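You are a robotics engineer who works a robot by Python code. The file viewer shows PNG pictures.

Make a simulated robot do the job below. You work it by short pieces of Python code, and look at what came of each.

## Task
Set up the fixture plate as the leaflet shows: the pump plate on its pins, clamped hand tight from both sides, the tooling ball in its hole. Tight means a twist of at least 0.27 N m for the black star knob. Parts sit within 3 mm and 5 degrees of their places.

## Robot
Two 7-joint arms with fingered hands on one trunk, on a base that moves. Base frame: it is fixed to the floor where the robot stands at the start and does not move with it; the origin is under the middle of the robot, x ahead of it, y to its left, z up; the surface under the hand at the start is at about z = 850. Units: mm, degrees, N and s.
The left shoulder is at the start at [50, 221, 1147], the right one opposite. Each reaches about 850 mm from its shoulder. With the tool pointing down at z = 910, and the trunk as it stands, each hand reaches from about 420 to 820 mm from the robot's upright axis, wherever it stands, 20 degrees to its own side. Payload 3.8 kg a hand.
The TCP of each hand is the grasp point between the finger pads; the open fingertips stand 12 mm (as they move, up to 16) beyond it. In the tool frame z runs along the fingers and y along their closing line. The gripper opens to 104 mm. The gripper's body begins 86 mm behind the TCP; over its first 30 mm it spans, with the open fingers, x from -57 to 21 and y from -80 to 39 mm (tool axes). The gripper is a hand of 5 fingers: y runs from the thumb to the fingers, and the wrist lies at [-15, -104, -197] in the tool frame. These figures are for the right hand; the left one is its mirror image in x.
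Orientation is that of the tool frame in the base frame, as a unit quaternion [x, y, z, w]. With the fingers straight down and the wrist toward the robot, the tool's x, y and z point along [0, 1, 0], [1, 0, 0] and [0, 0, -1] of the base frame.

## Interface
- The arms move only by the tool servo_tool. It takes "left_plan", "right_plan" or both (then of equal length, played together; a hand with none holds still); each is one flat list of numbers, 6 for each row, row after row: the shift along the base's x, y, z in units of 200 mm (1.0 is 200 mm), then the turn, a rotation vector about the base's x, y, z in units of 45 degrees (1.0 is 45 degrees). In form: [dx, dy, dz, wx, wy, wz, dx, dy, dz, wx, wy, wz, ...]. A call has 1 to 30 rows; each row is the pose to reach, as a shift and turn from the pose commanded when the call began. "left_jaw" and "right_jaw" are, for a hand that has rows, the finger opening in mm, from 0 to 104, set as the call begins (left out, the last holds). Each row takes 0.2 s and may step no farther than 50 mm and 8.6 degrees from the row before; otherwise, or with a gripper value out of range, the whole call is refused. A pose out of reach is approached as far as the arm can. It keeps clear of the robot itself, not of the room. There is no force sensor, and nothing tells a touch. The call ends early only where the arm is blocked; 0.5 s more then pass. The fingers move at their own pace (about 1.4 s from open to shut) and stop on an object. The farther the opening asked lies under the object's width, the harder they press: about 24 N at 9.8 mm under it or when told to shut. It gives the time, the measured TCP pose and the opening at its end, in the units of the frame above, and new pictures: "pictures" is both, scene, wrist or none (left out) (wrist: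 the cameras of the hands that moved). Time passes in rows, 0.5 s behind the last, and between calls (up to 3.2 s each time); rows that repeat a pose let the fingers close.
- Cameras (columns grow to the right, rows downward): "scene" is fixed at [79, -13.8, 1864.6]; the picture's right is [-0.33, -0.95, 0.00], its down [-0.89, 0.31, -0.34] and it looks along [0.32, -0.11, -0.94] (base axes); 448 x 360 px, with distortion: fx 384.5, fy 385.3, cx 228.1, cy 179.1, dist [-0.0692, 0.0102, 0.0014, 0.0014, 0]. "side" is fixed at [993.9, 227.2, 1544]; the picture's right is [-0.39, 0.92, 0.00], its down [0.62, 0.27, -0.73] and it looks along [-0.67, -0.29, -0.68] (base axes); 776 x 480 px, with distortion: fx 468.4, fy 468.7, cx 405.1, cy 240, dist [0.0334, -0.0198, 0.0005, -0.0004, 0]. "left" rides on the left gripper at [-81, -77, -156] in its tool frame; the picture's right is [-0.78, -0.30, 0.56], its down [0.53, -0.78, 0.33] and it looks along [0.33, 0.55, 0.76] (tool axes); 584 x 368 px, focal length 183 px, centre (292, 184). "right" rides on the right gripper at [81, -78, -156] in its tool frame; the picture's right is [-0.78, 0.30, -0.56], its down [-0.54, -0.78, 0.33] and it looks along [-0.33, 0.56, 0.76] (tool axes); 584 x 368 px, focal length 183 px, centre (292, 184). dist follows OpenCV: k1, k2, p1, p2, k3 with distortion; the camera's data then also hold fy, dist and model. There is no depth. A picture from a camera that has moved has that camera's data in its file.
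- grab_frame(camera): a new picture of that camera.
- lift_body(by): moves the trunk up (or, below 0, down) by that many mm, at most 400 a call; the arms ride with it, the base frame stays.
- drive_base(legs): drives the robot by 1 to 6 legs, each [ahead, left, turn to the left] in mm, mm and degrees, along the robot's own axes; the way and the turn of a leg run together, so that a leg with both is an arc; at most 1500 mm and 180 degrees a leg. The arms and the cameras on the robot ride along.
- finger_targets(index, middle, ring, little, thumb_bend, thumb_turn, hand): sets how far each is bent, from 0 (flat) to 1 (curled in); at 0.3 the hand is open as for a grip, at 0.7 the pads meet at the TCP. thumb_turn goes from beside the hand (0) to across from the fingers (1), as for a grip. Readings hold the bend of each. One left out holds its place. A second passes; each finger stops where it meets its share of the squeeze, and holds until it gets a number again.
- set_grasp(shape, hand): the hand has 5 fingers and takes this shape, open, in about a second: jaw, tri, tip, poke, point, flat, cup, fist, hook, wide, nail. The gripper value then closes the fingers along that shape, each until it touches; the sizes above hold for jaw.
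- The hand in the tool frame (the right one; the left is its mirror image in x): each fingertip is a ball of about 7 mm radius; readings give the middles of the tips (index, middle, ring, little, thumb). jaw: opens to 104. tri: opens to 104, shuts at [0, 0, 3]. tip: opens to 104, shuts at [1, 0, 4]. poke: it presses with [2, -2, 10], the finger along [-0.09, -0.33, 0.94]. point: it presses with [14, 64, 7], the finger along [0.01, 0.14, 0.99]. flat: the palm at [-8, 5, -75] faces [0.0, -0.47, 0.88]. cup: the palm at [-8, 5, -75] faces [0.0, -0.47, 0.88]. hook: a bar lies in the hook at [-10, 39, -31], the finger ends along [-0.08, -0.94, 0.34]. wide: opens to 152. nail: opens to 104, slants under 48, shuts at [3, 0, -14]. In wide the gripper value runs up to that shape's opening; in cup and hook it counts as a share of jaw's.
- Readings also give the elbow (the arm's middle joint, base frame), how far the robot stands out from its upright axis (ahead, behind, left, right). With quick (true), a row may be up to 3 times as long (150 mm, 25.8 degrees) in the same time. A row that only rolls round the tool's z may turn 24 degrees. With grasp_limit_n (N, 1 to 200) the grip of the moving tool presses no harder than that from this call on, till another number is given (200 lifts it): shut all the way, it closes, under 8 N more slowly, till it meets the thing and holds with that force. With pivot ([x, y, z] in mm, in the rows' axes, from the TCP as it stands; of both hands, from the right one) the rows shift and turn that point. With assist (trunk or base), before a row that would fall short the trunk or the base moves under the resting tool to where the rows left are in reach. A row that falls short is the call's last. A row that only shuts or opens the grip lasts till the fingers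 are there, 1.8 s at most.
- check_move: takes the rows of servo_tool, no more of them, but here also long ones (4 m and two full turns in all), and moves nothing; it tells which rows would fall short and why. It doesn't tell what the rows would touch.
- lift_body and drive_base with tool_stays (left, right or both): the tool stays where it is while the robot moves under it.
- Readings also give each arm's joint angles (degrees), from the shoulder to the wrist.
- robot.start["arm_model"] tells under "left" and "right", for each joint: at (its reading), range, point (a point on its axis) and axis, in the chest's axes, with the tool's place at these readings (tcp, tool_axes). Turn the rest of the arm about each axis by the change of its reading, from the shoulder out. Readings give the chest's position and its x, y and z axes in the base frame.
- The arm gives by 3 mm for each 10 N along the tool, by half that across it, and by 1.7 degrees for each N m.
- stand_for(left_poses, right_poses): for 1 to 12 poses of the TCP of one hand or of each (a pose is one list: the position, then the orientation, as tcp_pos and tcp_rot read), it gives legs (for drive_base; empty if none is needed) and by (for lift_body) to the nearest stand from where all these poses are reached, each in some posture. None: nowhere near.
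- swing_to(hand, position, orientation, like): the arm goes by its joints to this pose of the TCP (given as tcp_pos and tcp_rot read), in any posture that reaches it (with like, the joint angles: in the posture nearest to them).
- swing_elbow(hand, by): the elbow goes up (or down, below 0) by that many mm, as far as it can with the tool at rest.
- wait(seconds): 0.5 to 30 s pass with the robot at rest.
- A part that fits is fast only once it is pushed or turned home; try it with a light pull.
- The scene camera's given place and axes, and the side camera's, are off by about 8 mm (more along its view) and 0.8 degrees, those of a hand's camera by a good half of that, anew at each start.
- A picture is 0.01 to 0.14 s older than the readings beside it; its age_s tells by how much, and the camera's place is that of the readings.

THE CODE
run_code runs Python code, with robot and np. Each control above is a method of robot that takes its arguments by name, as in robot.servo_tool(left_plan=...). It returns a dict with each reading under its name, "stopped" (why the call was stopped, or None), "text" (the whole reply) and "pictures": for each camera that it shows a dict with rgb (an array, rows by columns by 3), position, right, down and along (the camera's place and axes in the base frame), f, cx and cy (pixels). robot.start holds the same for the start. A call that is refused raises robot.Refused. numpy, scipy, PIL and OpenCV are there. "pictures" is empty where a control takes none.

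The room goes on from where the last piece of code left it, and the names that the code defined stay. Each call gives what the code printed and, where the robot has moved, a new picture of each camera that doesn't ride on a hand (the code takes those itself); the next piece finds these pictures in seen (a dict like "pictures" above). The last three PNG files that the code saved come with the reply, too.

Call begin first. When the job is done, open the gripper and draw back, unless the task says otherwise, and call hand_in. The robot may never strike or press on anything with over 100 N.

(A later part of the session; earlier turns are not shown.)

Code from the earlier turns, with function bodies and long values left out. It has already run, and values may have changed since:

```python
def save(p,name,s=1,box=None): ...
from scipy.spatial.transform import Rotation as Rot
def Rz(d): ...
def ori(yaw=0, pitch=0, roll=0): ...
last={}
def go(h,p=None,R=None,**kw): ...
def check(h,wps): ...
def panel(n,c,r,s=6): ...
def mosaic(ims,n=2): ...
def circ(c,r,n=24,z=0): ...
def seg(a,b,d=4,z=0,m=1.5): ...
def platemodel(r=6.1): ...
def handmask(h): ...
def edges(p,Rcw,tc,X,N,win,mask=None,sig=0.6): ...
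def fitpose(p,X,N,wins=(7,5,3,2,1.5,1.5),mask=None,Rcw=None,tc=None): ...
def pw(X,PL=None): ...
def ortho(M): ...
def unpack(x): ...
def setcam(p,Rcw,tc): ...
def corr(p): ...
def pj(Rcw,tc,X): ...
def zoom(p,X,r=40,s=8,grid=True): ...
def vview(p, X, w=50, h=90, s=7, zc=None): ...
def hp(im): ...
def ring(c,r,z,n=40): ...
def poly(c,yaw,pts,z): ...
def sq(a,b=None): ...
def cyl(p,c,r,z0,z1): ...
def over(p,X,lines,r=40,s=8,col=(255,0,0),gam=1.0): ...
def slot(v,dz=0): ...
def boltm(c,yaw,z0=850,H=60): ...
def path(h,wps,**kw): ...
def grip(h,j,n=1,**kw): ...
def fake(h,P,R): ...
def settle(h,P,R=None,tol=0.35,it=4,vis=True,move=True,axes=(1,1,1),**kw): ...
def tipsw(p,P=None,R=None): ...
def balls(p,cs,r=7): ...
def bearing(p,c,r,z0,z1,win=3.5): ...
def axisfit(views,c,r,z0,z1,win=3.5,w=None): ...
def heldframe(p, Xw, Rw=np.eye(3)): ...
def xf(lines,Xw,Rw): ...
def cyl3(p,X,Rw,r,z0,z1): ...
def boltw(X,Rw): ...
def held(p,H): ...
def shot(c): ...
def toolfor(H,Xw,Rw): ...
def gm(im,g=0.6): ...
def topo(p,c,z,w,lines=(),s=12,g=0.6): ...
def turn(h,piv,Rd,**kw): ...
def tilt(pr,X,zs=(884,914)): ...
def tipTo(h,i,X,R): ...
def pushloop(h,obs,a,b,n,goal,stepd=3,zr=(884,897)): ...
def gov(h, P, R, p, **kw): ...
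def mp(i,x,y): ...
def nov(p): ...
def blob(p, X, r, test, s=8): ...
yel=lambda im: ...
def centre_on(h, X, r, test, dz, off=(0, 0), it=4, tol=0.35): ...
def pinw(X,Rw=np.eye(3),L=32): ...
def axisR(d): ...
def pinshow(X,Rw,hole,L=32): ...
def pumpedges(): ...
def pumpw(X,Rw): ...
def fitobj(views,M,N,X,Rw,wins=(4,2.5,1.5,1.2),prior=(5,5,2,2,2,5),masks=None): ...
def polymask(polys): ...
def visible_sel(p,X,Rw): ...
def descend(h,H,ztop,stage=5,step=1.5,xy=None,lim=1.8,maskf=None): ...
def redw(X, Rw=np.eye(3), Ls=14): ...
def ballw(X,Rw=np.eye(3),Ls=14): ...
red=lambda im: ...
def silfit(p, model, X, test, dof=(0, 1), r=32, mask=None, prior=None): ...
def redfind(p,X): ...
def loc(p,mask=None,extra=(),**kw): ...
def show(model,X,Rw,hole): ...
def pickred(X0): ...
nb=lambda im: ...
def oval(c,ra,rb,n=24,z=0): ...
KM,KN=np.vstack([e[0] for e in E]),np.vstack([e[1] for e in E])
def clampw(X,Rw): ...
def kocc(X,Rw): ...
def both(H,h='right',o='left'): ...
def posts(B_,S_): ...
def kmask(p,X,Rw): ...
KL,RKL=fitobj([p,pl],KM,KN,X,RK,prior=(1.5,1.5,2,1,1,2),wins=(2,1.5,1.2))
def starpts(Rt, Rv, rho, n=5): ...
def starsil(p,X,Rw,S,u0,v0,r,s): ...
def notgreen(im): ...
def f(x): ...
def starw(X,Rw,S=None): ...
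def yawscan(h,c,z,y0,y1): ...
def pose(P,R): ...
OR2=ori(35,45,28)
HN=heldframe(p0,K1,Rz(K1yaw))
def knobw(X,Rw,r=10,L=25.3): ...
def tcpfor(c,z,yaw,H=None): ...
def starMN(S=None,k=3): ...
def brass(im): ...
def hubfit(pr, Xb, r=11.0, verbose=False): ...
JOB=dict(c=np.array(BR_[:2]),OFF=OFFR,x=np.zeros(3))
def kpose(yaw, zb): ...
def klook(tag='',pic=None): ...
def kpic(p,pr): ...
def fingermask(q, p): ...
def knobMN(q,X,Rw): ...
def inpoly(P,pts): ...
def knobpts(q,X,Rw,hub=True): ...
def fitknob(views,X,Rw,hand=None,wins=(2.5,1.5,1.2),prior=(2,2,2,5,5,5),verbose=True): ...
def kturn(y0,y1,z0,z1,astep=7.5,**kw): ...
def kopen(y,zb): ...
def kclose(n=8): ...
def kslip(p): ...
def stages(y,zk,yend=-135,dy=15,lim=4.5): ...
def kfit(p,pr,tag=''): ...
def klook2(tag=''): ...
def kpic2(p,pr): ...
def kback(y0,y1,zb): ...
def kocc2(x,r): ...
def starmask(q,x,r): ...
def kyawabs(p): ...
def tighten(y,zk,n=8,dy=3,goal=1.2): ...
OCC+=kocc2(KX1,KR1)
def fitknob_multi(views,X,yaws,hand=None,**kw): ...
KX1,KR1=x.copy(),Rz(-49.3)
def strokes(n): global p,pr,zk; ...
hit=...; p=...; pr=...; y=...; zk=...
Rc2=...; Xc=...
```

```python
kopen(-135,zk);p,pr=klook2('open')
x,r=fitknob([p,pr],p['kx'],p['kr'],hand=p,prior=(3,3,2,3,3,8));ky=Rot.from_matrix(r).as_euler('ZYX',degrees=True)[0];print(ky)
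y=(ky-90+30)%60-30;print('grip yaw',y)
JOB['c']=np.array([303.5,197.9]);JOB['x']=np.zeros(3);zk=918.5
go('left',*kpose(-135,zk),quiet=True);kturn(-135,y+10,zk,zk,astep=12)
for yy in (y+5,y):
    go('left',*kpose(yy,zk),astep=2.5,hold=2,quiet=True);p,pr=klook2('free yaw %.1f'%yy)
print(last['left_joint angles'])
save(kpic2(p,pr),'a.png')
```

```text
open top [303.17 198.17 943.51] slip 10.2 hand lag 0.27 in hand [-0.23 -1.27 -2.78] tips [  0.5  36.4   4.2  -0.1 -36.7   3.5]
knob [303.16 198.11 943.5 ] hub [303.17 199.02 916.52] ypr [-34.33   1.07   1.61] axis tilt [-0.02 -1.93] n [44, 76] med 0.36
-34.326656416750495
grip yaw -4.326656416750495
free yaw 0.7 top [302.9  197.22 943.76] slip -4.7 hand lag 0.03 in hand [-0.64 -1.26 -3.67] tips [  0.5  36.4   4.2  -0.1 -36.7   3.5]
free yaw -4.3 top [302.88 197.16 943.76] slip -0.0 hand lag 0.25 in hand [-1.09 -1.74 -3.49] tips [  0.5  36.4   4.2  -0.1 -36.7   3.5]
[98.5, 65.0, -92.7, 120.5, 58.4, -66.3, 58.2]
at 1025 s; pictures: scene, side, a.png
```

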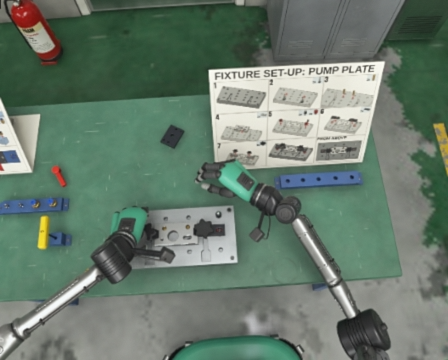

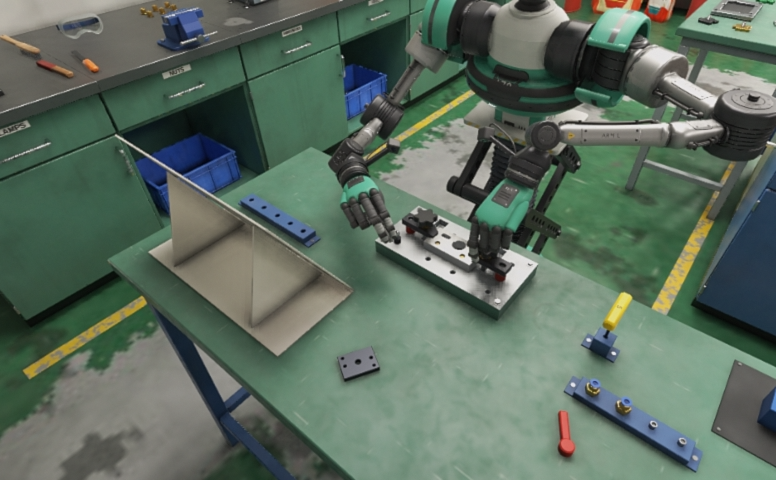

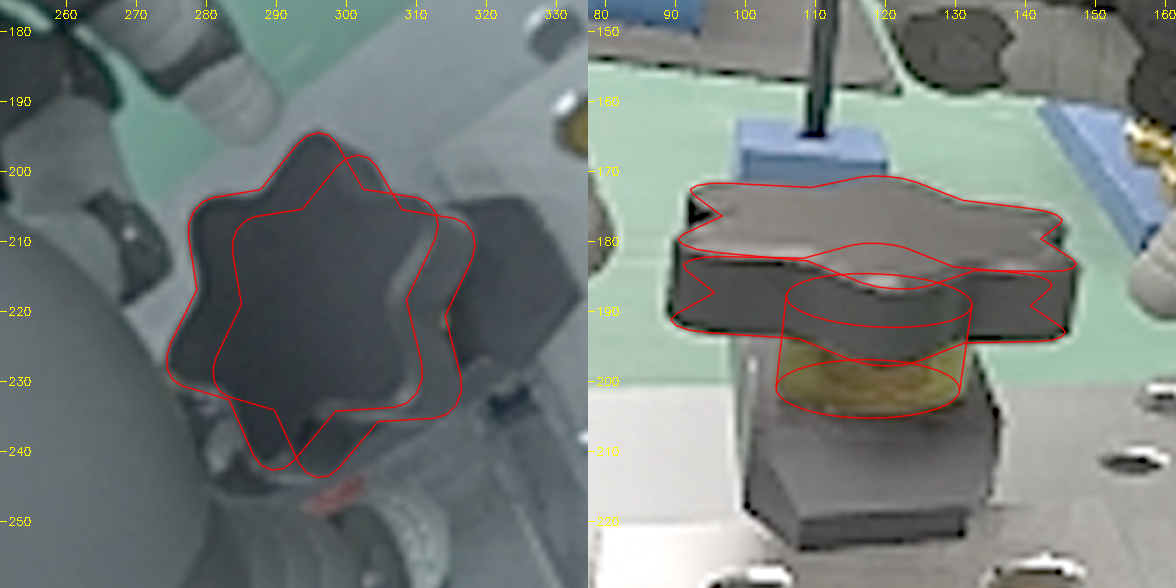

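```python
JOB['x']=np.array([-1.3,-0.4,0.2])
go('left',*kpose(y,zk),hold=1,quiet=True)
kclose(20)
p,pr=klook2('closed');print(kyawabs(p))
y,p,pr=tighten(y,zk,n=11,goal=1.3)
Xc,Rc2=fitobj([p,pr],KM,KN,Xc,Rc2,wins=(2,1.5,1.2),prior=(2,2,1,.5,.5,4),masks=[starmask(q,p['kx'],p['kr']) for q in (p,pr)])
save(kpic2(p,pr),'a.png')
```

```text
closed top [303.63 197.   943.87] slip -0.0 hand lag 0.22 in hand [-0.06  0.86 -3.28] tips [ -1.1  24.1   4.2  -0.3 -23.8   3.5]
-34.234715753358614
yaw -7.3 top [304.11 196.38 943.83] slip 2.6 hand lag 0.13 in hand [-0.34  1.02 -3.39] tips [ -0.6  24.6   4.5  -0.9 -22.8   3.1]
      knob yaw -34.7 lag by reading 0.24 open 32.3 pos lag [-0.01  0.12 -1.74] [0.57, 1.0, 1.0, 1.0, 0.59, 1.0]
yaw -10.3 top [304.19 196.42 943.94] slip 4.3 hand lag 0.23 in hand [-1.05  0.95 -3.56] tips [ -1.7  23.4   4.3  -1.5 -22.4   3.1]
      knob yaw -35.9 lag by reading 0.25 open 31.7 pos lag [ 0.25  0.94 -1.77] [0.57, 1.0, 1.0, 1.0, 0.59, 1.0]
yaw -13.3 top [304.36 195.87 943.99] slip 6.3 hand lag 0.53 in hand [-1.39  1.1  -3.48] tips [  0.1  23.    3.7  -2.8 -21.6   3.2]
      knob yaw -36.6 lag by reading 0.42 open 31.7 pos lag [ 0.35  0.84 -1.61] [0.57, 1.0, 1.0, 1.0, 0.59, 1.0]
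yaw -16.3 top [304.17 195.81 944.02] slip 8.1 hand lag 0.57 in hand [-0.85  1.17 -3.46] tips [  1.8  23.4   4.5  -2.8 -21.6   3.2]
      knob yaw -37.7 lag by reading 0.49 open 30.6 pos lag [-0.01  0.35 -1.52] [0.57, 1.0, 1.0, 1.0, 0.59, 1.0]
yaw -19.3 top [303.63 196.52 944.13] slip 8.1 hand lag 0.72 in hand [-0.73  1.09 -3.63] tips [  1.8  23.4   4.5  -2.5 -22.1   3.8]
      knob yaw -40.6 lag by reading 0.62 open 30.5 pos lag [-0.44  0.99 -1.55] [0.57, 1.0, 1.0, 1.0, 0.59, 1.0]
yaw -22.3 top [303.29 195.02 943.99] slip -2.2 hand lag 0.60 in hand [-1.08  1.35 -3.65] tips [ -3.9  22.    4.1   1.9 -21.2   3.1]
      knob yaw -54.1 lag by reading 0.55 open 31.1 pos lag [-0.85 -0.01 -1.69] [0.58, 1.0, 1.0, 1.0, 0.59, 1.0]
yaw -25.3 top [303.41 195.26 943.98] slip 0.2 hand lag 0.88 in hand [-1.64  1.27 -3.43] tips [ -3.5  23.2   4.5  -0.3 -21.9   2.6]
      knob yaw -54.3 lag by reading 0.78 open 30.9 pos lag [-0.37  0.77 -1.44] [0.58, 1.0, 1.0, 1.0, 0.6, 1.0]
yaw -28.3 top [302.83 194.89 943.93] slip 3.4 hand lag 0.69 in hand [-2.63  1.07 -3.17] tips [ -3.5  23.2   4.5  -2.4 -21.9   3.8]
      knob yaw -54.3 lag by reading 0.71 open 30.3 pos lag [-0.2   1.24 -1.2 ] [0.58, 1.0, 1.0, 1.0, 0.6, 1.0]
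yaw -31.3 top [302.39 194.31 944.07] slip 5.7 hand lag 0.77 in hand [-3.25  0.89 -3.32] tips [ -3.5  23.2   4.5  -4.1 -22.2   3.3]
      knob yaw -55.0 lag by reading 0.77 open 30.4 pos lag [-0.02  1.1  -1.19] [0.58, 1.0, 1.0, 1.0, 0.6, 0.99]
yaw -34.3 top [302.45 194.81 943.94] slip 9.1 hand lag 0.76 in hand [-1.53  1.1  -3.3 ] tips [ -0.4  22.6   4.2  -3.1 -22.4   2.8]
      knob yaw -54.6 lag by reading 0.79 open 28.6 pos lag [-0.93  0.26 -1.26] [0.57, 1.0, 1.0, 1.0, 0.6, 1.0]
yaw -37.3 top [303.13 195.14 943.79] slip 11.7 hand lag 0.83 in hand [-1.52  1.24 -3.41] tips [  1.5  23.2   4.   -4.  -20.7   3. ]
      knob yaw -54.9 lag by reading 0.89 open 27.9 pos lag [-0.27  0.69 -1.49] [0.58, 1.0, 1.0, 1.0, 0.6, 0.99]
fit [303.59 197.47 916.6 ] ypr [-1.97  0.25  0.21] n [13, 7] med 0.15
at 1041 s; pictures: scene, side, a.png
```

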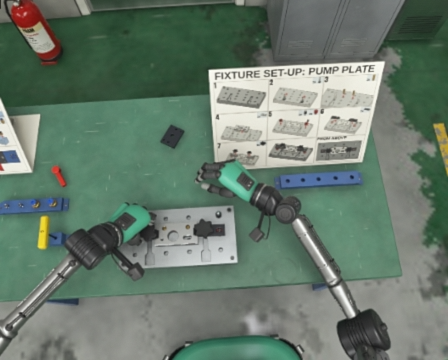

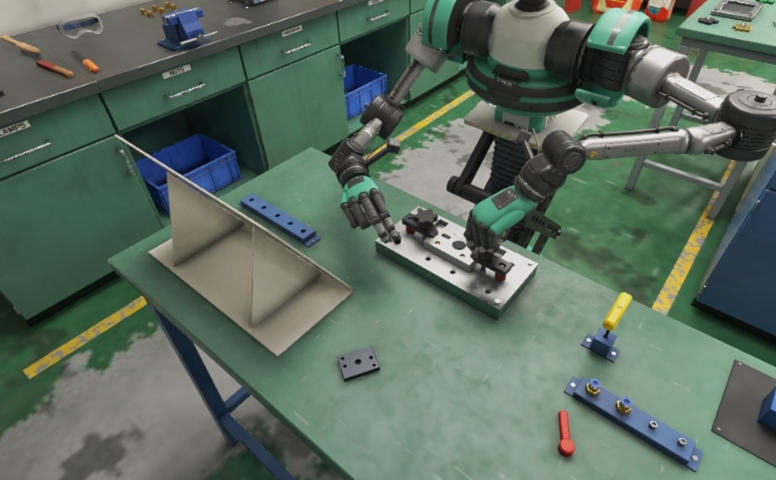

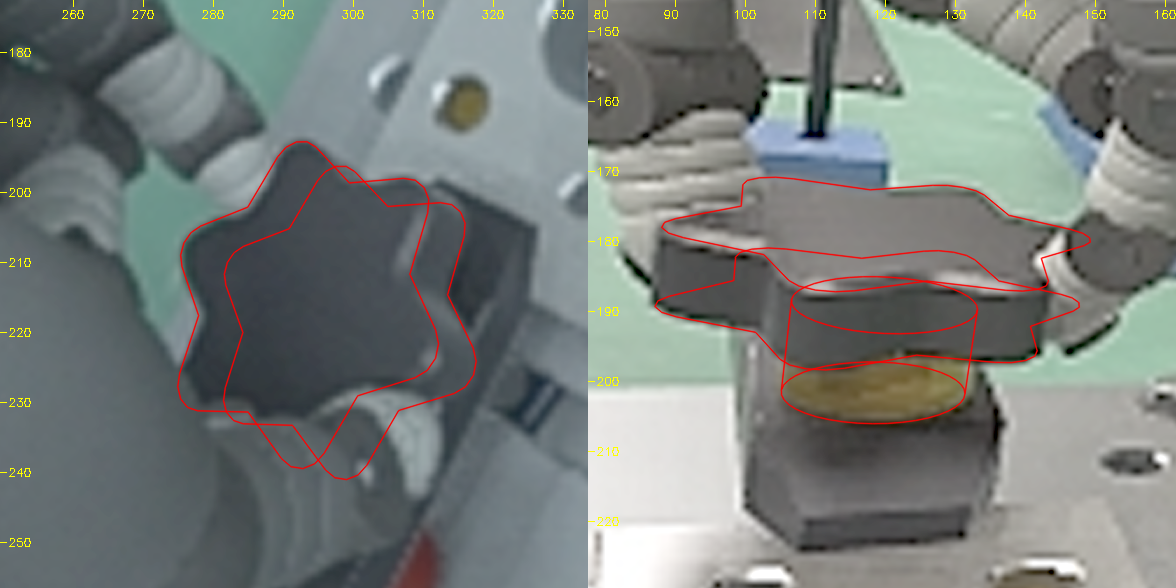

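```python
go('left',*kpose(y+6,zk),astep=2,hold=1,quiet=True);p,pr=klook2('eased');print(kyawabs(p))
go('left',jaw=40,hold=2,quiet=True);go('left',jaw=58,hold=2,quiet=True)
p,pr=klook2('open');print(kyawabs(p))
x,r=fitknob([p,pr],p['kx'],p['kr'],hand=p,prior=(3,3,2,3,3,8),wins=(3,2,1.2))
go('left',*kpose(y+6,zk+45),step=8,quiet=True)
VV=[]
for P_,R_ in (((330,260,990),ori(-10)),((345,190,990),ori(-90))):
    go('left',P_,R_,step=20,hold=2,quiet=True)
    VV.append(loc(shot('left'),extra=kocc2(x,r)))
VV.append(loc(shot('right'),extra=kocc2(x,r)))
x,r=fitknob(VV,x,r,prior=(3,3,2,3,3,8),wins=(3,2,1.2))
Xc,Rc2=fitobj(VV,KM,KN,KL,RKL,wins=(3,2,1.5,1.2),prior=(2,2,1,.5,.5,4),masks=[starmask(q,x,r) for q in VV])
save(mosaic([over(q,Xc+[0,10,5],lambda q_:clampw(Xc,Rc2)[:2]+starw(x,r),r=55,s=6,gam=0.6) for q in VV],3),'a.png')
save(mosaic(VV[:2],1),'b.png',1.6)
```

```text
eased top [302.5  196.35 944.07] slip 2.2 hand lag 0.63 in hand [-0.27  0.06 -3.58] tips [  1.5  23.2   4.    0.2 -20.9   3.4]
-58.57924851558889
open top [302.92 197.05 943.7 ] slip 10.3 hand lag -0.14 in hand [ 0.43 -0.41 -2.75] tips [  0.4  36.4   4.4   0.2 -36.2   3.1]
-51.304944746712835
knob [302.92 197.01 943.7 ] hub [302.95 197.93 916.71] ypr [68.88 -1.84  0.63] axis tilt [-0.07 -1.94] n [42, 86] med 0.31
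loc left n 295 d [ 0.02 -0.92  0.54 -0.1   0.04  0.16] vs cmd [ 0.47  0.5  -1.66]
loc left n 291 d [-0.3  -0.67 -0.33 -0.04  0.02 -0.01] vs cmd [-0.66  0.9  -0.33]
loc right n 177 d [ 0.46 -0.   -0.76  0.01 -0.07 -0.03] vs cmd [ 2.06 -0.06  0.04]
knob [303.15 197.52 943.58] hub [303.18 198.57 916.6 ] ypr [68.67 -2.09  0.73] axis tilt [-0.07 -2.21] n [47, 49, 86] med 0.39
fit [302.15 198.13 916.22] ypr [-1.97  0.12  0.11] n [49, 70, 6] med 0.47
at 1051 s; pictures: scene, side, a.png, b.png
```

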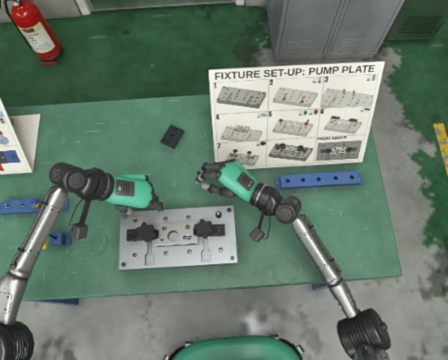

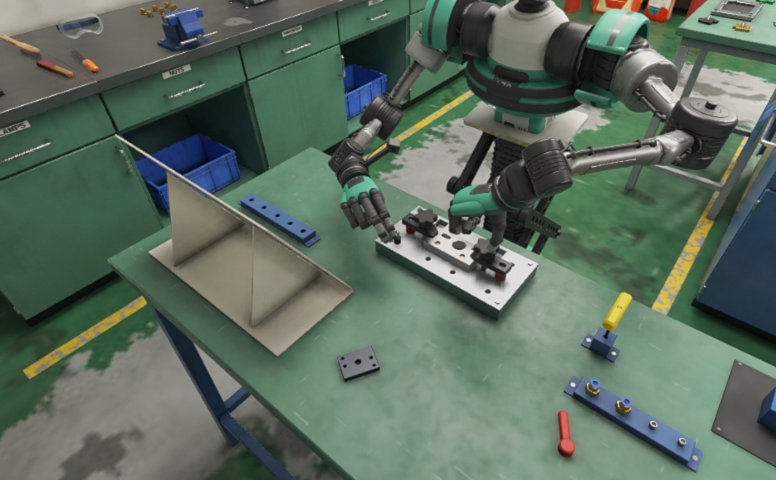

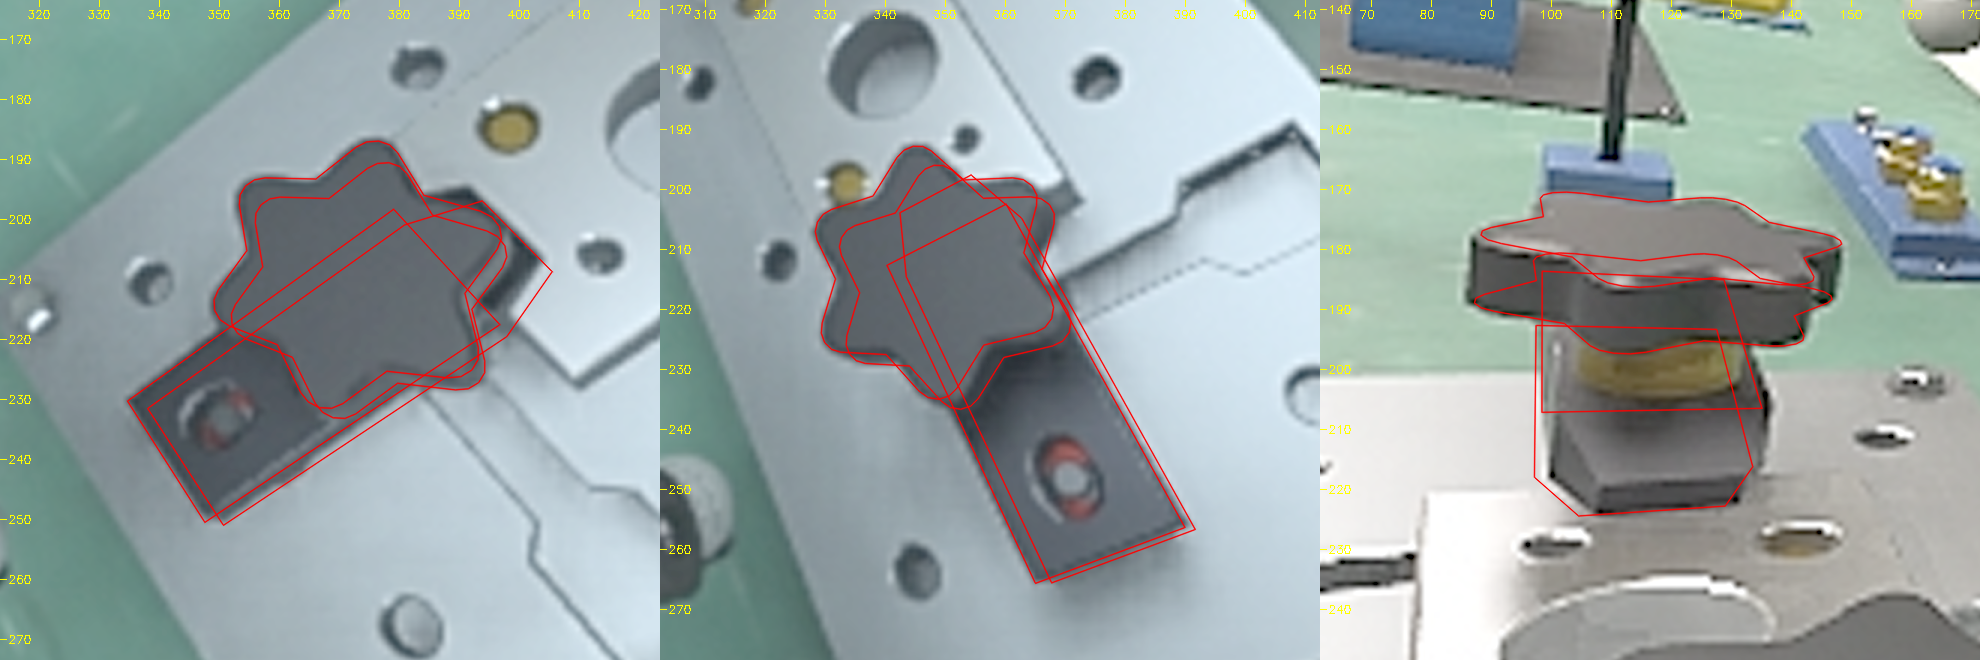

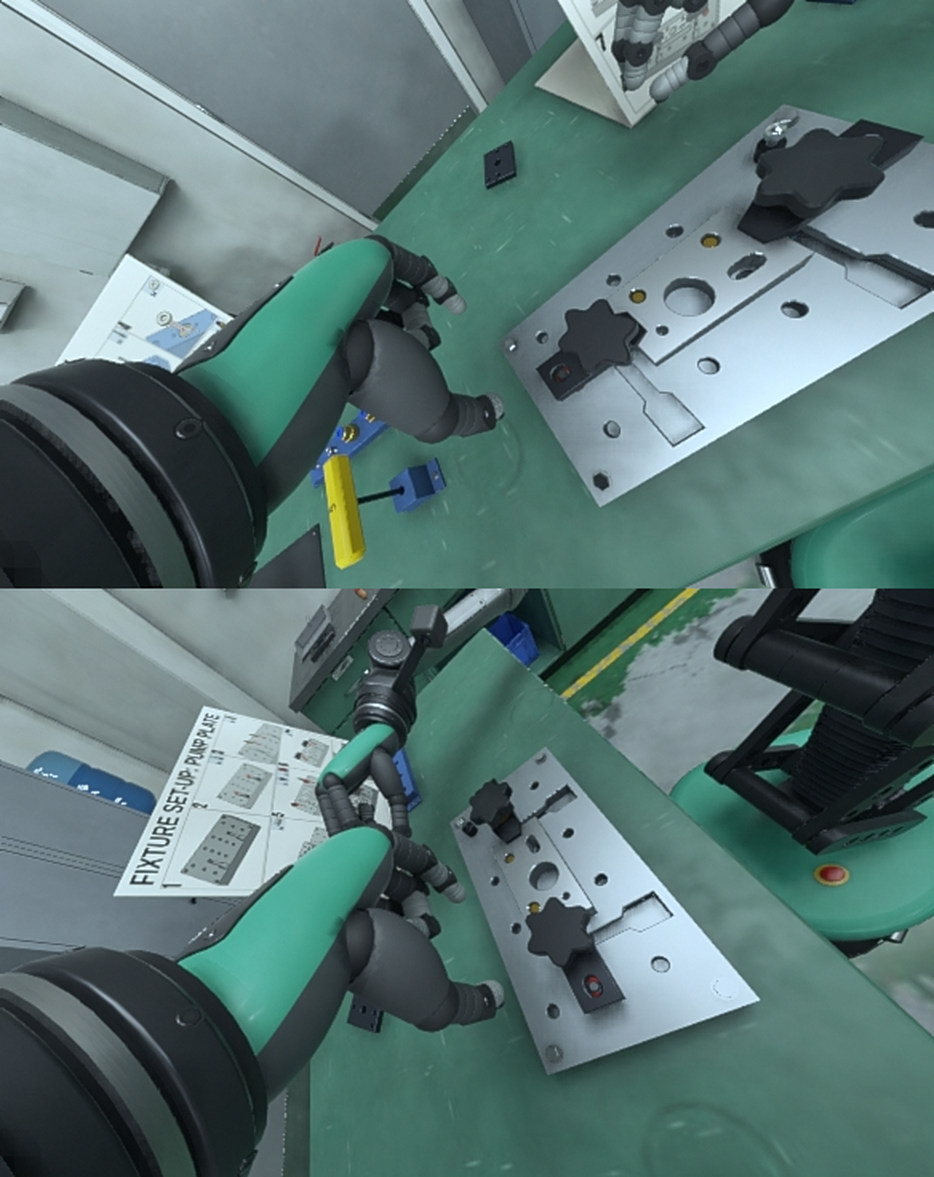

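```python
KX2,KR2=x.copy(),Rz(-51.3)
xr,rr=fitknob([VV[0],VV[2]],KX1,KR1,prior=(3,3,2,3,3,8),wins=(4,3,2,1.2))
xr,rr=fitknob(VV,xr,rr,prior=(3,3,2,3,3,8),wins=(2,1.2))
Xc,Rc2=fitobj(VV,KM,KN,[303.6,197.8,916.2],Rz(-1),wins=(1.5,1.2),prior=(2,2,1,.5,.5,4),masks=[starmask(q,x,r) for q in VV])
save(mosaic([over(q,Xc+[0,10,5],lambda q_:clampw(Xc,Rc2)[:2]+starw(x,r),r=55,s=6,gam=0.6) for q in VV],3),'a.png')
save(mosaic([over(q,xr,starw(xr,rr),r=66,s=5,gam=0.6) for q in VV],3),'b.png')
```

```text
knob [302.55  53.86 943.4 ] hub [302.81  53.96 916.4 ] ypr [-48.97  -0.2    0.56] axis tilt [-0.56 -0.21] n [53, 49] med 0.44
knob [302.64  53.76 943.33] hub [302.82  53.98 916.33] ypr [-49.16   0.13   0.59] axis tilt [-0.36 -0.48] n [53, 45, 51] med 0.43
fit [303.36 198.13 916.34] ypr [-0.44 -0.17 -0.11] n [49, 71, 8] med 0.43
at 1051 s; pictures: a.png, b.png
```

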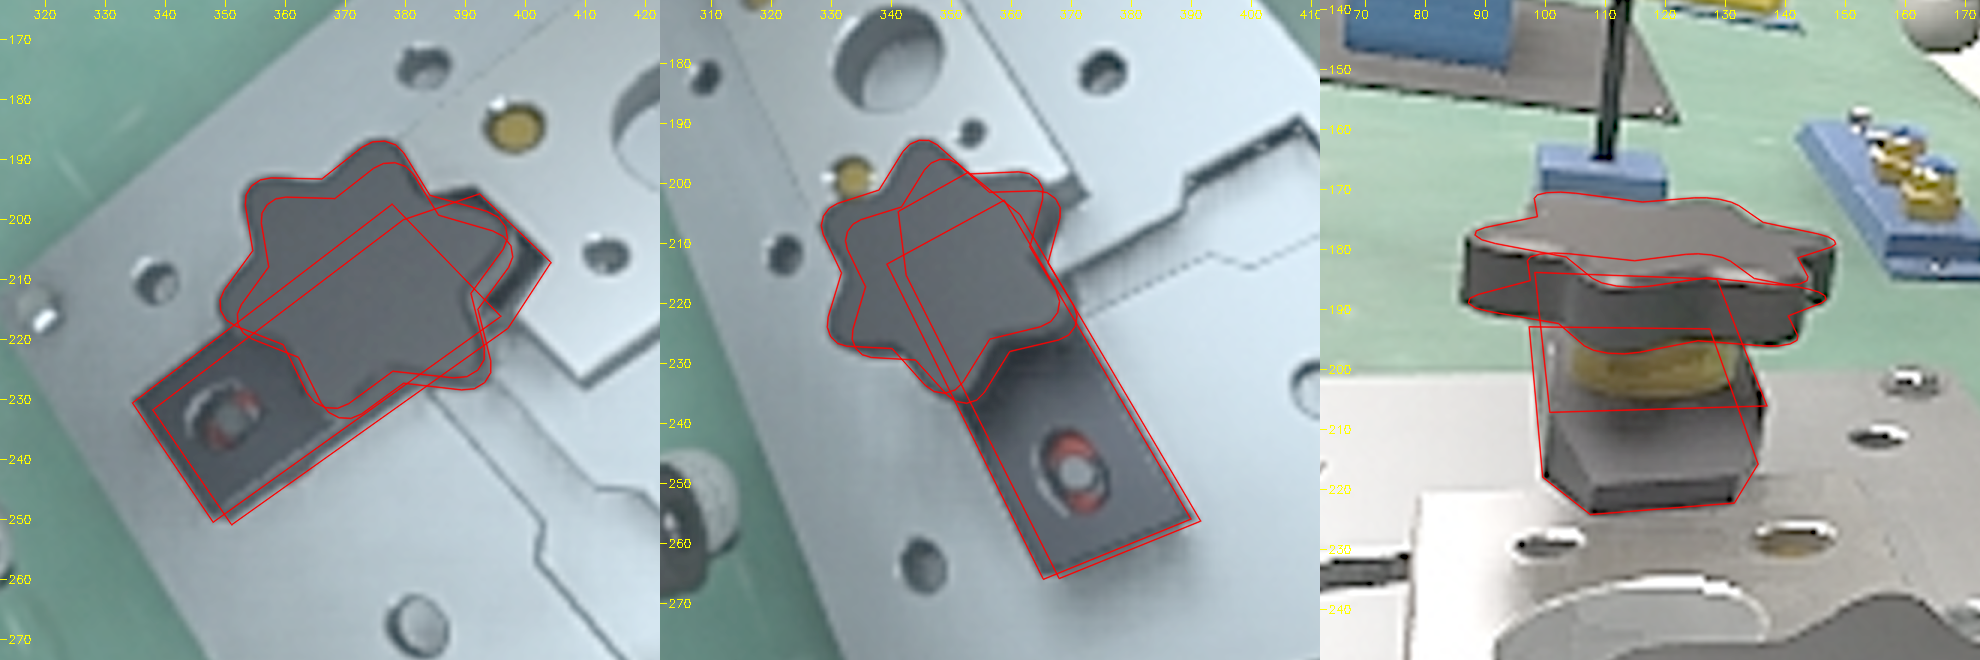

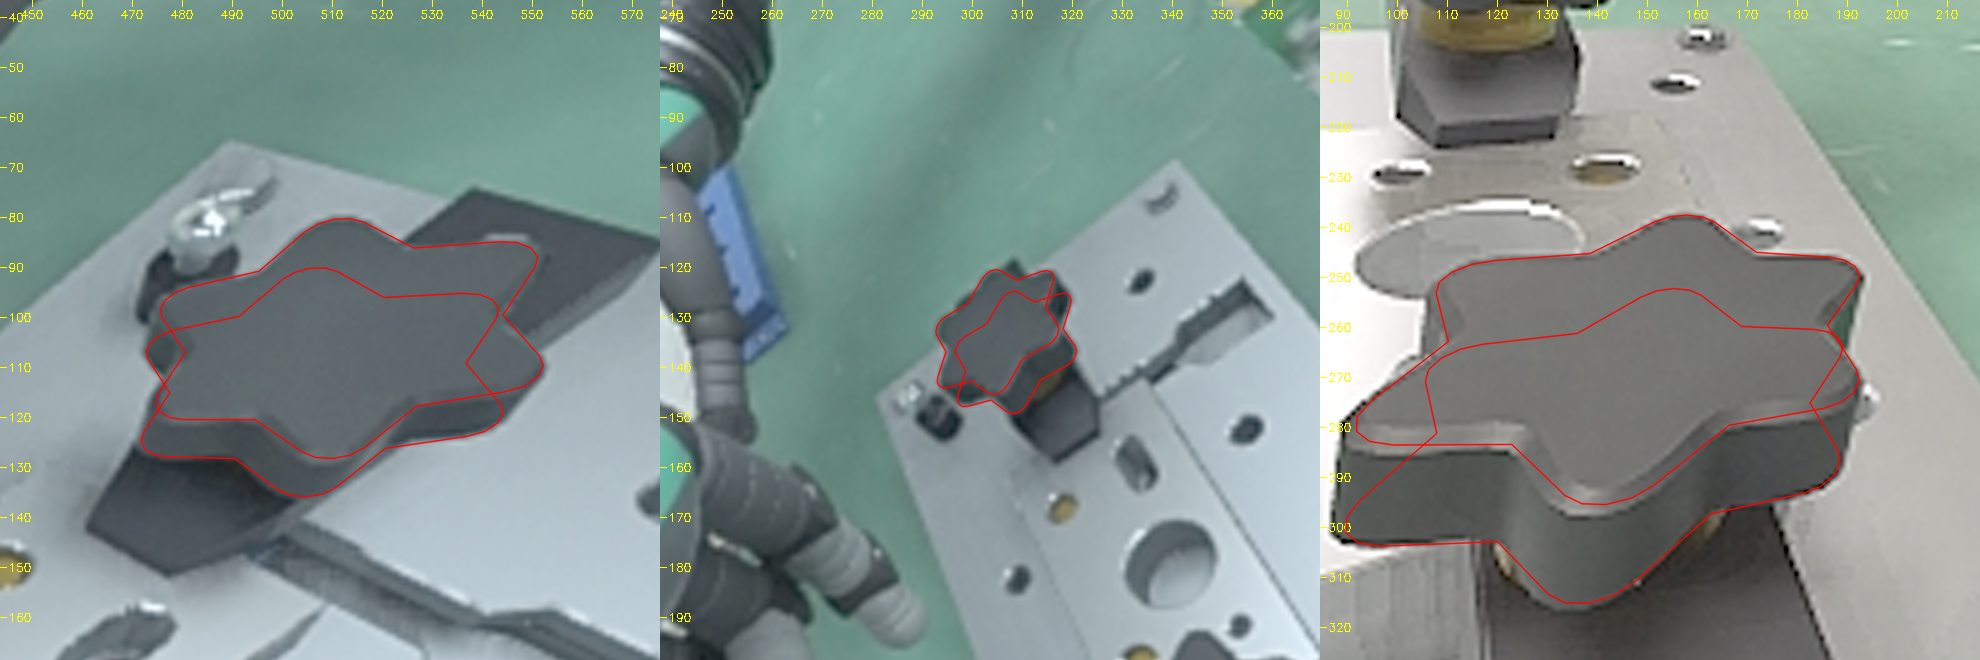

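```python
KLf,RKLf=Xc.copy(),Rc2.copy()
y=-81.3;zk=918.5;JOB['c']=np.array([303.15,197.5]);JOB['x']=np.zeros(3)
HB=(np.array([-0.1,0.0,22.0]),HN[1])
go('left',*kpose(y+10,zk+40),step=20,quiet=True)
go('left',*kpose(y+10,zk),step=7,hold=1,quiet=True)
for yy in (y+5,y):
    go('left',*kpose(yy,zk),astep=2.5,hold=2,quiet=True);p,pr=klook2('free yaw %.1f'%yy)
h=heldframe(p,KX2,KR2)[0];print(h)
d=p['Rv']@np.array([h[0]+0.1,h[1],0]);JOB['x']=np.array([d[0],d[1],0])*0.8;print(JOB['x'])
go('left',*kpose(y,zk),hold=2,quiet=True);p,pr=klook2('centred')
kclose(16)
p,pr=klook2('closed');print(kyawabs(p))
y,p,pr=tighten(y,zk,n=5,goal=1.15)
save(kpic2(p,pr),'a.png')
```

```text
free yaw -76.3 top [302.55 198.13 943.65] slip -5.4 hand lag 0.19 in hand [-0.83 -1.51 -3.58] tips [  0.4  36.4   4.4   0.2 -36.2   3.1]
free yaw -81.3 top [302.55 198.09 943.84] slip -0.3 hand lag 0.08 in hand [-0.38 -1.08 -3.31] tips [  0.4  36.4   4.4   0.2 -36.2   3.1]
[ 0.12 -0.43 -3.04]
[0.12 0.36 0.  ]
centred top [302.51 198.01 943.89] slip -0.1 hand lag 0.13 in hand [-0.61 -1.14 -3.28] tips [  0.4  36.4   4.4   0.2 -36.2   3.1]
closed top [302.94 197.43 943.73] slip 1.3 hand lag 0.15 in hand [-0.26 -0.39 -3.16] tips [  0.4  23.1   4.6   0.1 -24.7   3.4]
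-49.91643402151942
yaw -84.3 top [302.81 197.97 943.64] slip 2.1 hand lag 0.44 in hand [-0.16 -0.12 -3.33] tips [ -0.2  21.9   3.9  -0.6 -24.    3.6]
      knob yaw -51.8 lag by reading 0.40 open 32.0 pos lag [-0.67  0.72 -1.92] [0.58, 1.0, 1.0, 1.0, 0.57, 1.0]
yaw -87.3 top [303.14 198.67 943.77] slip 4.7 hand lag 0.31 in hand [-0.6  -0.67 -3.5 ] tips [ -0.2  21.9   3.9  -1.9 -24.1   3.2]
      knob yaw -52.4 lag by reading 0.28 open 31.6 pos lag [ 0.12  0.92 -1.99] [0.58, 1.0, 1.0, 1.0, 0.57, 1.0]
yaw -90.3 top [302.6  198.09 943.74] slip 5.9 hand lag 0.66 in hand [-0.31 -0.3  -3.5 ] tips [  1.4  21.6   4.1  -1.9 -24.1   3.2]
      knob yaw -53.8 lag by reading 0.51 open 31.4 pos lag [-0.72  0.74 -2.06] [0.58, 1.0, 1.0, 1.0, 0.57, 1.0]
yaw -93.3 top [302.56 198.31 943.71] slip 7.6 hand lag 0.77 in hand [-0.69 -0.37 -3.51] tips [  1.4  21.6   4.1  -2.6 -23.1   2.2]
      knob yaw -55.0 lag by reading 0.74 open 31.4 pos lag [-0.4   0.89 -2.14] [0.58, 1.0, 1.0, 1.0, 0.57, 1.0]
yaw -96.3 top [302.3  197.85 943.71] slip 9.1 hand lag 1.32 in hand [-1.26  0.09 -3.57] tips [  0.6  21.6   4.   -3.7 -22.1   2.9]
      knob yaw -56.0 lag by reading 1.29 open 31.5 pos lag [-0.08  0.87 -2.25] [0.58, 1.0, 1.0, 1.0, 0.57, 0.99]
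at 1065 s; pictures: scene, side, a.png
```

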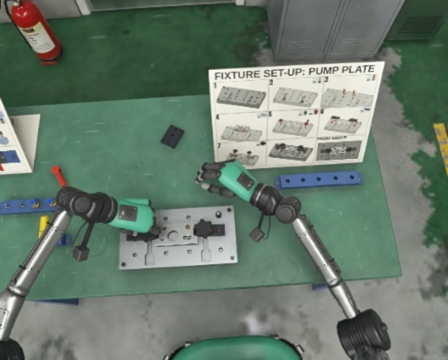

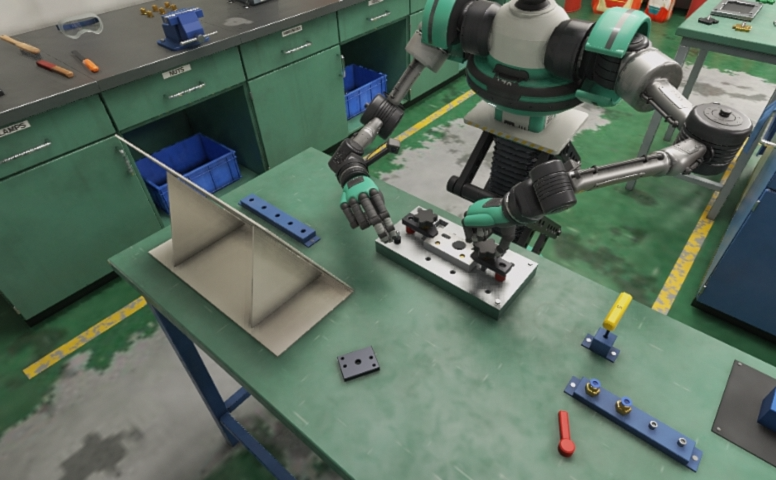

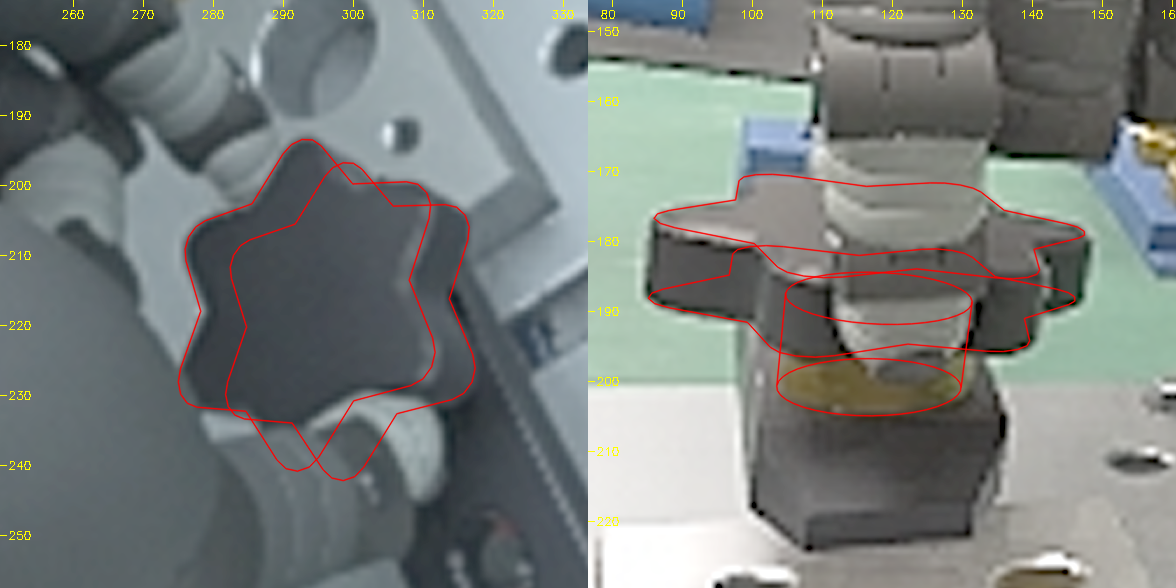

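```python
go('left',jaw=40,hold=2,quiet=True);go('left',jaw=58,hold=2,quiet=True)
p,pr=klook2('open')
x,r=fitknob([p,pr],KX2,KR2,hand=p,prior=(3,3,2,3,3,8),wins=(3,2,1.2))
go('left',*kpose(y,zk+50),step=8,quiet=True)
OCC+=kocc2(KX2,KR2)
FV=[]
for P_,R_ in (((365,190,1000),ori(-90)),((370,205,1000),ori(0)),((430,175,965),ori(-10,25,0))):
    t=check('left',[(P_,R_)]).split('\n')[0]
    if not t.startswith('every'): print(P_,t[:200]);continue
    if P_[0]>420: go('right',(395,-60,985),OR2,step=20,quiet=True)
    go('left',P_,R_,step=20,hold=2,quiet=True)
    FV.append(loc(shot('left')))
FV.append(loc(shot('right')))
x,r=fitknob(FV,x,r,prior=(3,3,2,3,3,8),wins=(3,2,1.2))
save(mosaic(FV,2),'a.png',1.6)
```

```text
open top [301.63 198.66 943.72] slip 12.2 hand lag 0.14 in hand [-1.34 -0.47 -3.71] tips [  0.3  36.7   4.   -0.2 -37.3   3. ]
knob [301.51 197.78 943.45] hub [301.54 198.28 916.45] ypr [-51.09   0.78   0.72] axis tilt [-0.08 -1.06] n [48, 42] med 0.32
loc left n 357 d [-0.49 -0.17 -0.21 -0.02  0.02  0.02] vs cmd [ 0.2   0.7  -0.91]
loc left n 297 d [ 0.02 -1.18  0.47 -0.2  -0.04  0.1 ] vs cmd [ 1.39  0.89 -1.63]
loc left n 120 d [ 1.12 -0.9  -0.49 -0.04 -0.06  0.04] vs cmd [-0.17  0.27 -0.79]
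loc right n 283 d [ 0.08 -0.23  0.25  0.05 -0.02  0.11] vs cmd [ 3.39  1.29 -1.35]
knob [301.89 197.62 943.54] hub [302.02 198.56 916.56] ypr [-50.8    1.38   1.47] axis tilt [-0.27 -2.  ] n [53, 46, 0, 81] med 0.38
at 1077 s; pictures: scene, side, a.png
```

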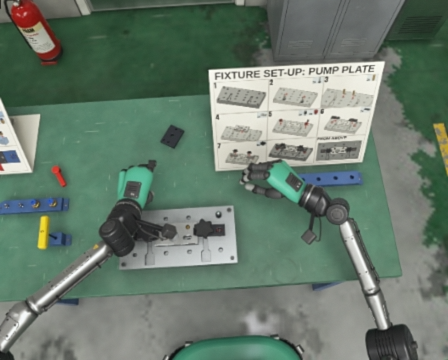

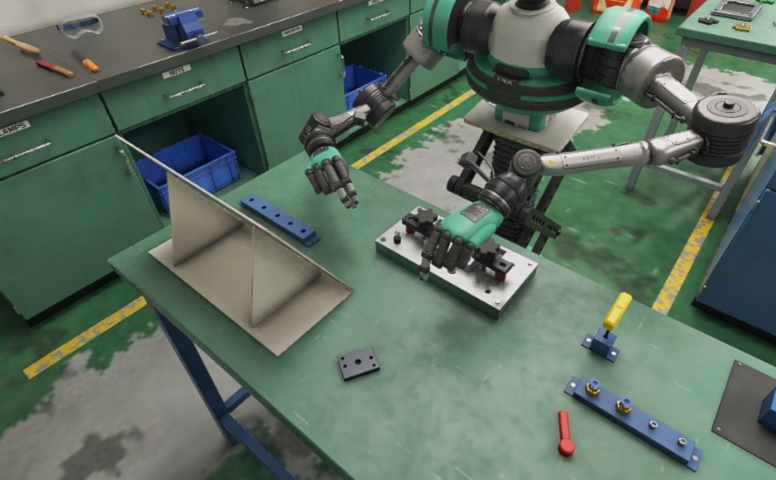

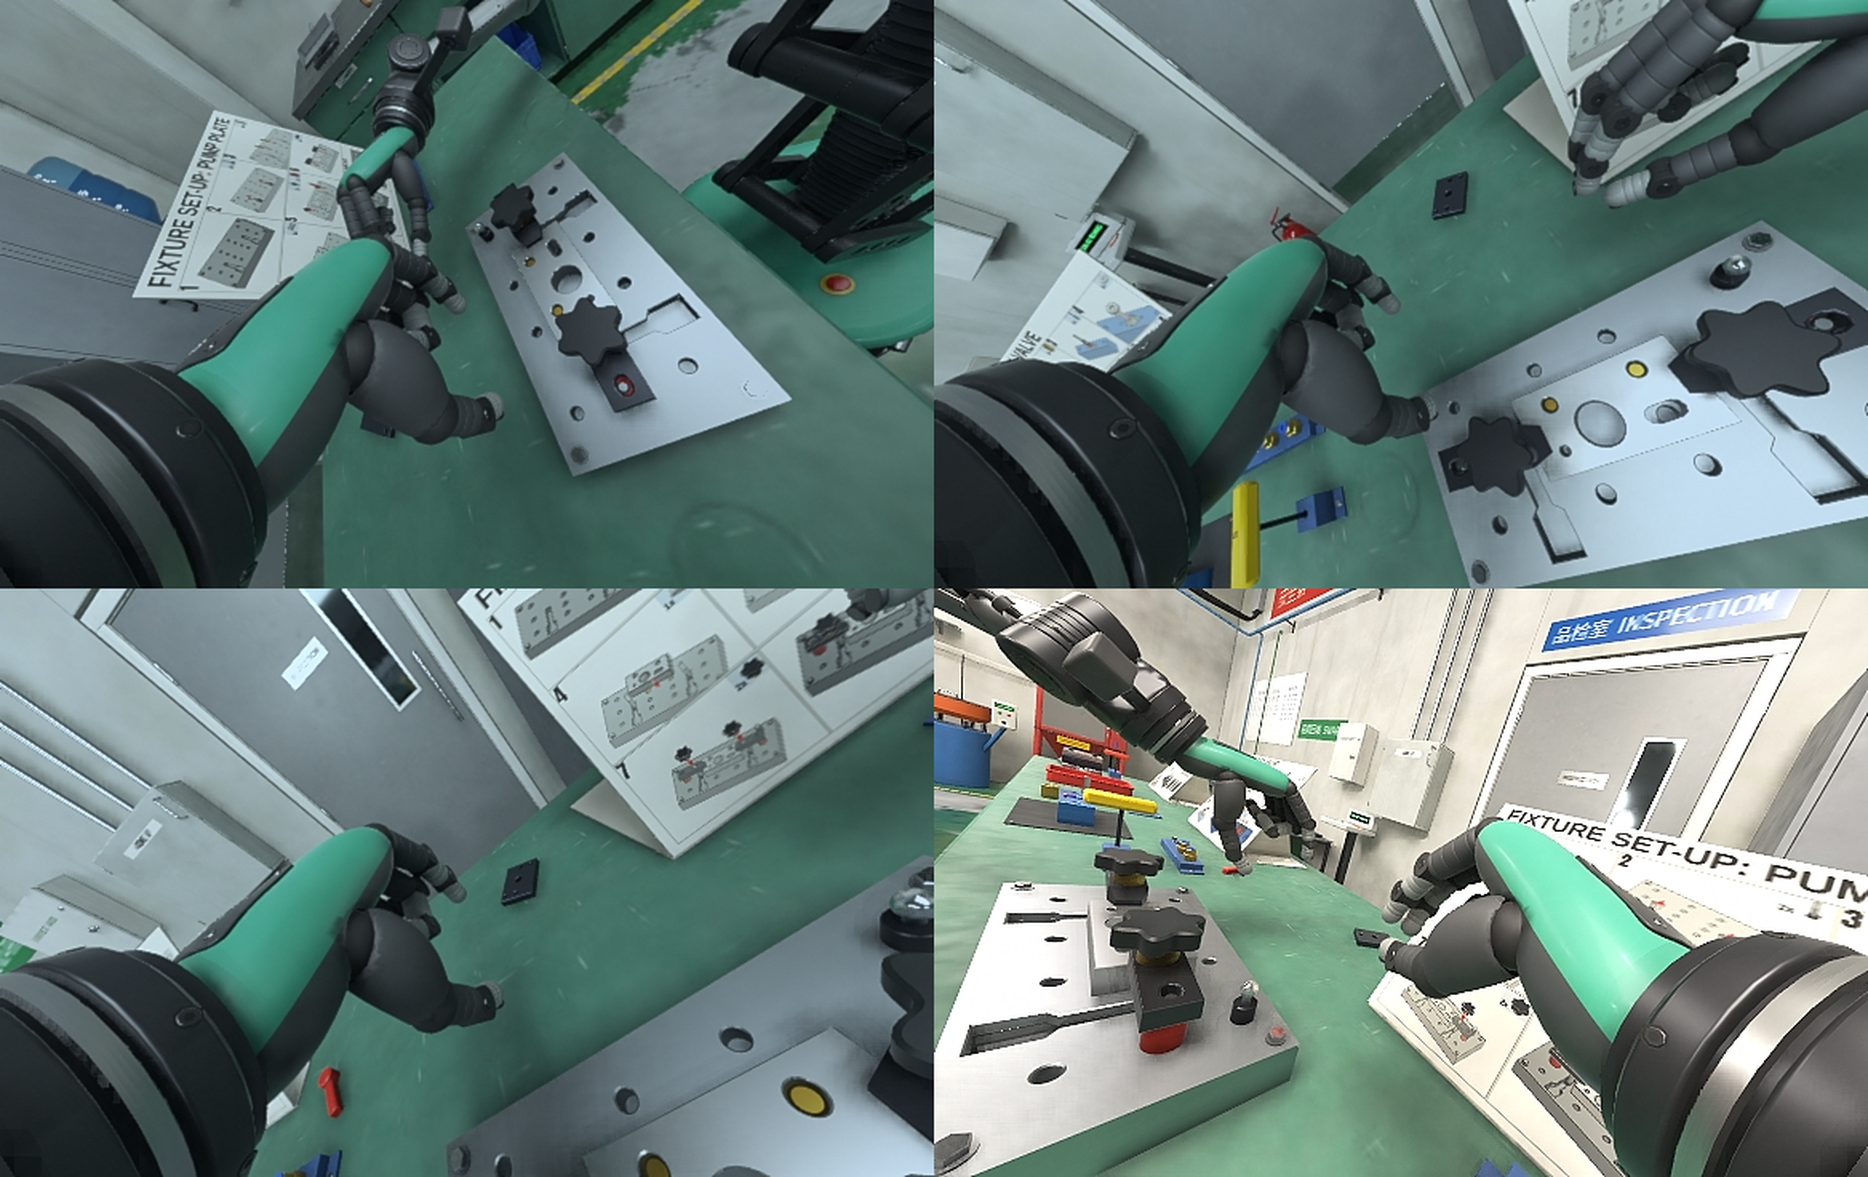

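```python
Xc,Rc2=fitobj([FV[0],FV[1],FV[3]],KM,KN,KLf,RKLf,wins=(1.5,1.2),prior=(2,2,1,.5,.5,4),masks=[starmask(q,x,r) for q in (FV[0],FV[1],FV[3])])
KX2=x.copy();print('nominal',pw([5,72,0]))
y=-81.0;zk=918.5;JOB['c']=np.array([302.0,197.7]);JOB['x']=np.zeros(3)
path('left',[((400,190,1000),ori(-10,10,0)),kpose(-30,zk+55),kpose(y+8,zk+45)],step=20,quiet=True)
go('right',(412,50,965),OR2,step=20,quiet=True)
go('left',*kpose(y+8,zk),step=7,hold=1,quiet=True)
go('left',*kpose(y,zk),astep=2.5,hold=2,quiet=True);p,pr=klook2('free')
kclose(16);p,pr=klook2('closed')
JOB['x']=np.array([2.5,0,0]);go('left',*kpose(y,zk),step=1,hold=1,quiet=True);p,pr=klook2('shifted')
y,p,pr=tighten(y,zk,n=5,goal=1.05)
go('left',jaw=40,hold=2,quiet=True);go('left',jaw=58,hold=2,quiet=True)
p,pr=klook2('open')
x,r=fitknob([p,pr],[302.5,197.7,943.5],KR2,hand=p,prior=(3,3,2,3,3,8),wins=(3,2,1.2));p['kx'],p['kr']=x,r
save(kpic2(p,pr),'a.png')
```

```text
fit [301.31 197.89 915.95] ypr [-2.61 -0.19 -0.19] n [67, 42, 3] med 0.16
nominal [304.03 197.93 881.77]
free top [301.28 198.13 943.64] slip 0.0 hand lag 0.06 in hand [-0.91 -0.73 -3.54] tips [  0.3  36.7   4.   -0.2 -37.3   3. ]
closed top [302.14 197.28 944.09] slip 1.3 hand lag 0.07 in hand [-0.35  0.33 -3.57] tips [  0.1  24.3   3.4   0.5 -24.5   3.4]
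shifted top [303.19 197.29 944.42] slip 1.3 hand lag 0.10 in hand [-0.13  0.42 -3.56] tips [  0.1  24.3   3.4   0.5 -24.5   3.4]
yaw -84.0 top [303.72 197.21 944.22] slip 2.9 hand lag 0.12 in hand [-0.02  0.78 -3.74] tips [  0.   22.7   4.1  -0.9 -22.8   3.4]
      knob yaw -51.1 lag by reading -0.02 open 33.4 pos lag [-1.23  1.01 -1.74] [0.57, 1.0, 1.0, 1.0, 0.58, 1.0]
yaw -87.0 top [303.33 197.93 943.9 ] slip 4.1 hand lag 0.39 in hand [-1.39  0.26 -3.8 ] tips [ -0.9  23.    3.9  -2.3 -22.9   3. ]
      knob yaw -52.6 lag by reading 0.33 open 32.2 pos lag [-0.18  1.33 -2.16] [0.57, 1.0, 1.0, 1.0, 0.58, 1.0]
yaw -90.0 top [302.96 197.88 943.87] slip 5.6 hand lag 0.56 in hand [-1.22  0.53 -4.1 ] tips [  0.5  22.7   3.   -2.5 -22.5   2.8]
      knob yaw -53.9 lag by reading 0.55 open 32.0 pos lag [-0.7   1.51 -2.53] [0.57, 1.0, 1.0, 1.0, 0.58, 1.0]
yaw -93.0 top [303.2  197.95 944.05] slip 7.9 hand lag 0.63 in hand [-0.77  0.55 -3.97] tips [  0.6  22.8   4.2  -2.5 -22.5   2.8]
      knob yaw -54.6 lag by reading 0.67 open 32.0 pos lag [-0.88  1.6  -2.26] [0.57, 1.0, 1.0, 1.0, 0.58, 1.0]
yaw -96.0 top [303.37 197.52 943.88] slip 9.4 hand lag 1.00 in hand [-1.04  0.72 -3.91] tips [ -0.2  22.3   4.   -3.6 -22.2   3.4]
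      knob yaw -55.7 lag by reading 0.99 open 32.3 pos lag [-0.39  1.35 -2.41] [0.57, 1.0, 1.0, 1.0, 0.58, 1.0]
open top [303.49 199.51 942.75] slip 3.5 hand lag 0.02 in hand [-0.67 -1.01 -2.63] tips [  0.5  35.1   2.5  -0.7 -37.3   3.1]
knob [300.94 197.86 943.58] hub [301.09 198.78 916.59] ypr [-50.76   1.32   1.49] axis tilt [-0.32 -1.97] n [48, 46] med 0.31
at 1098 s; pictures: scene, side, a.png
```

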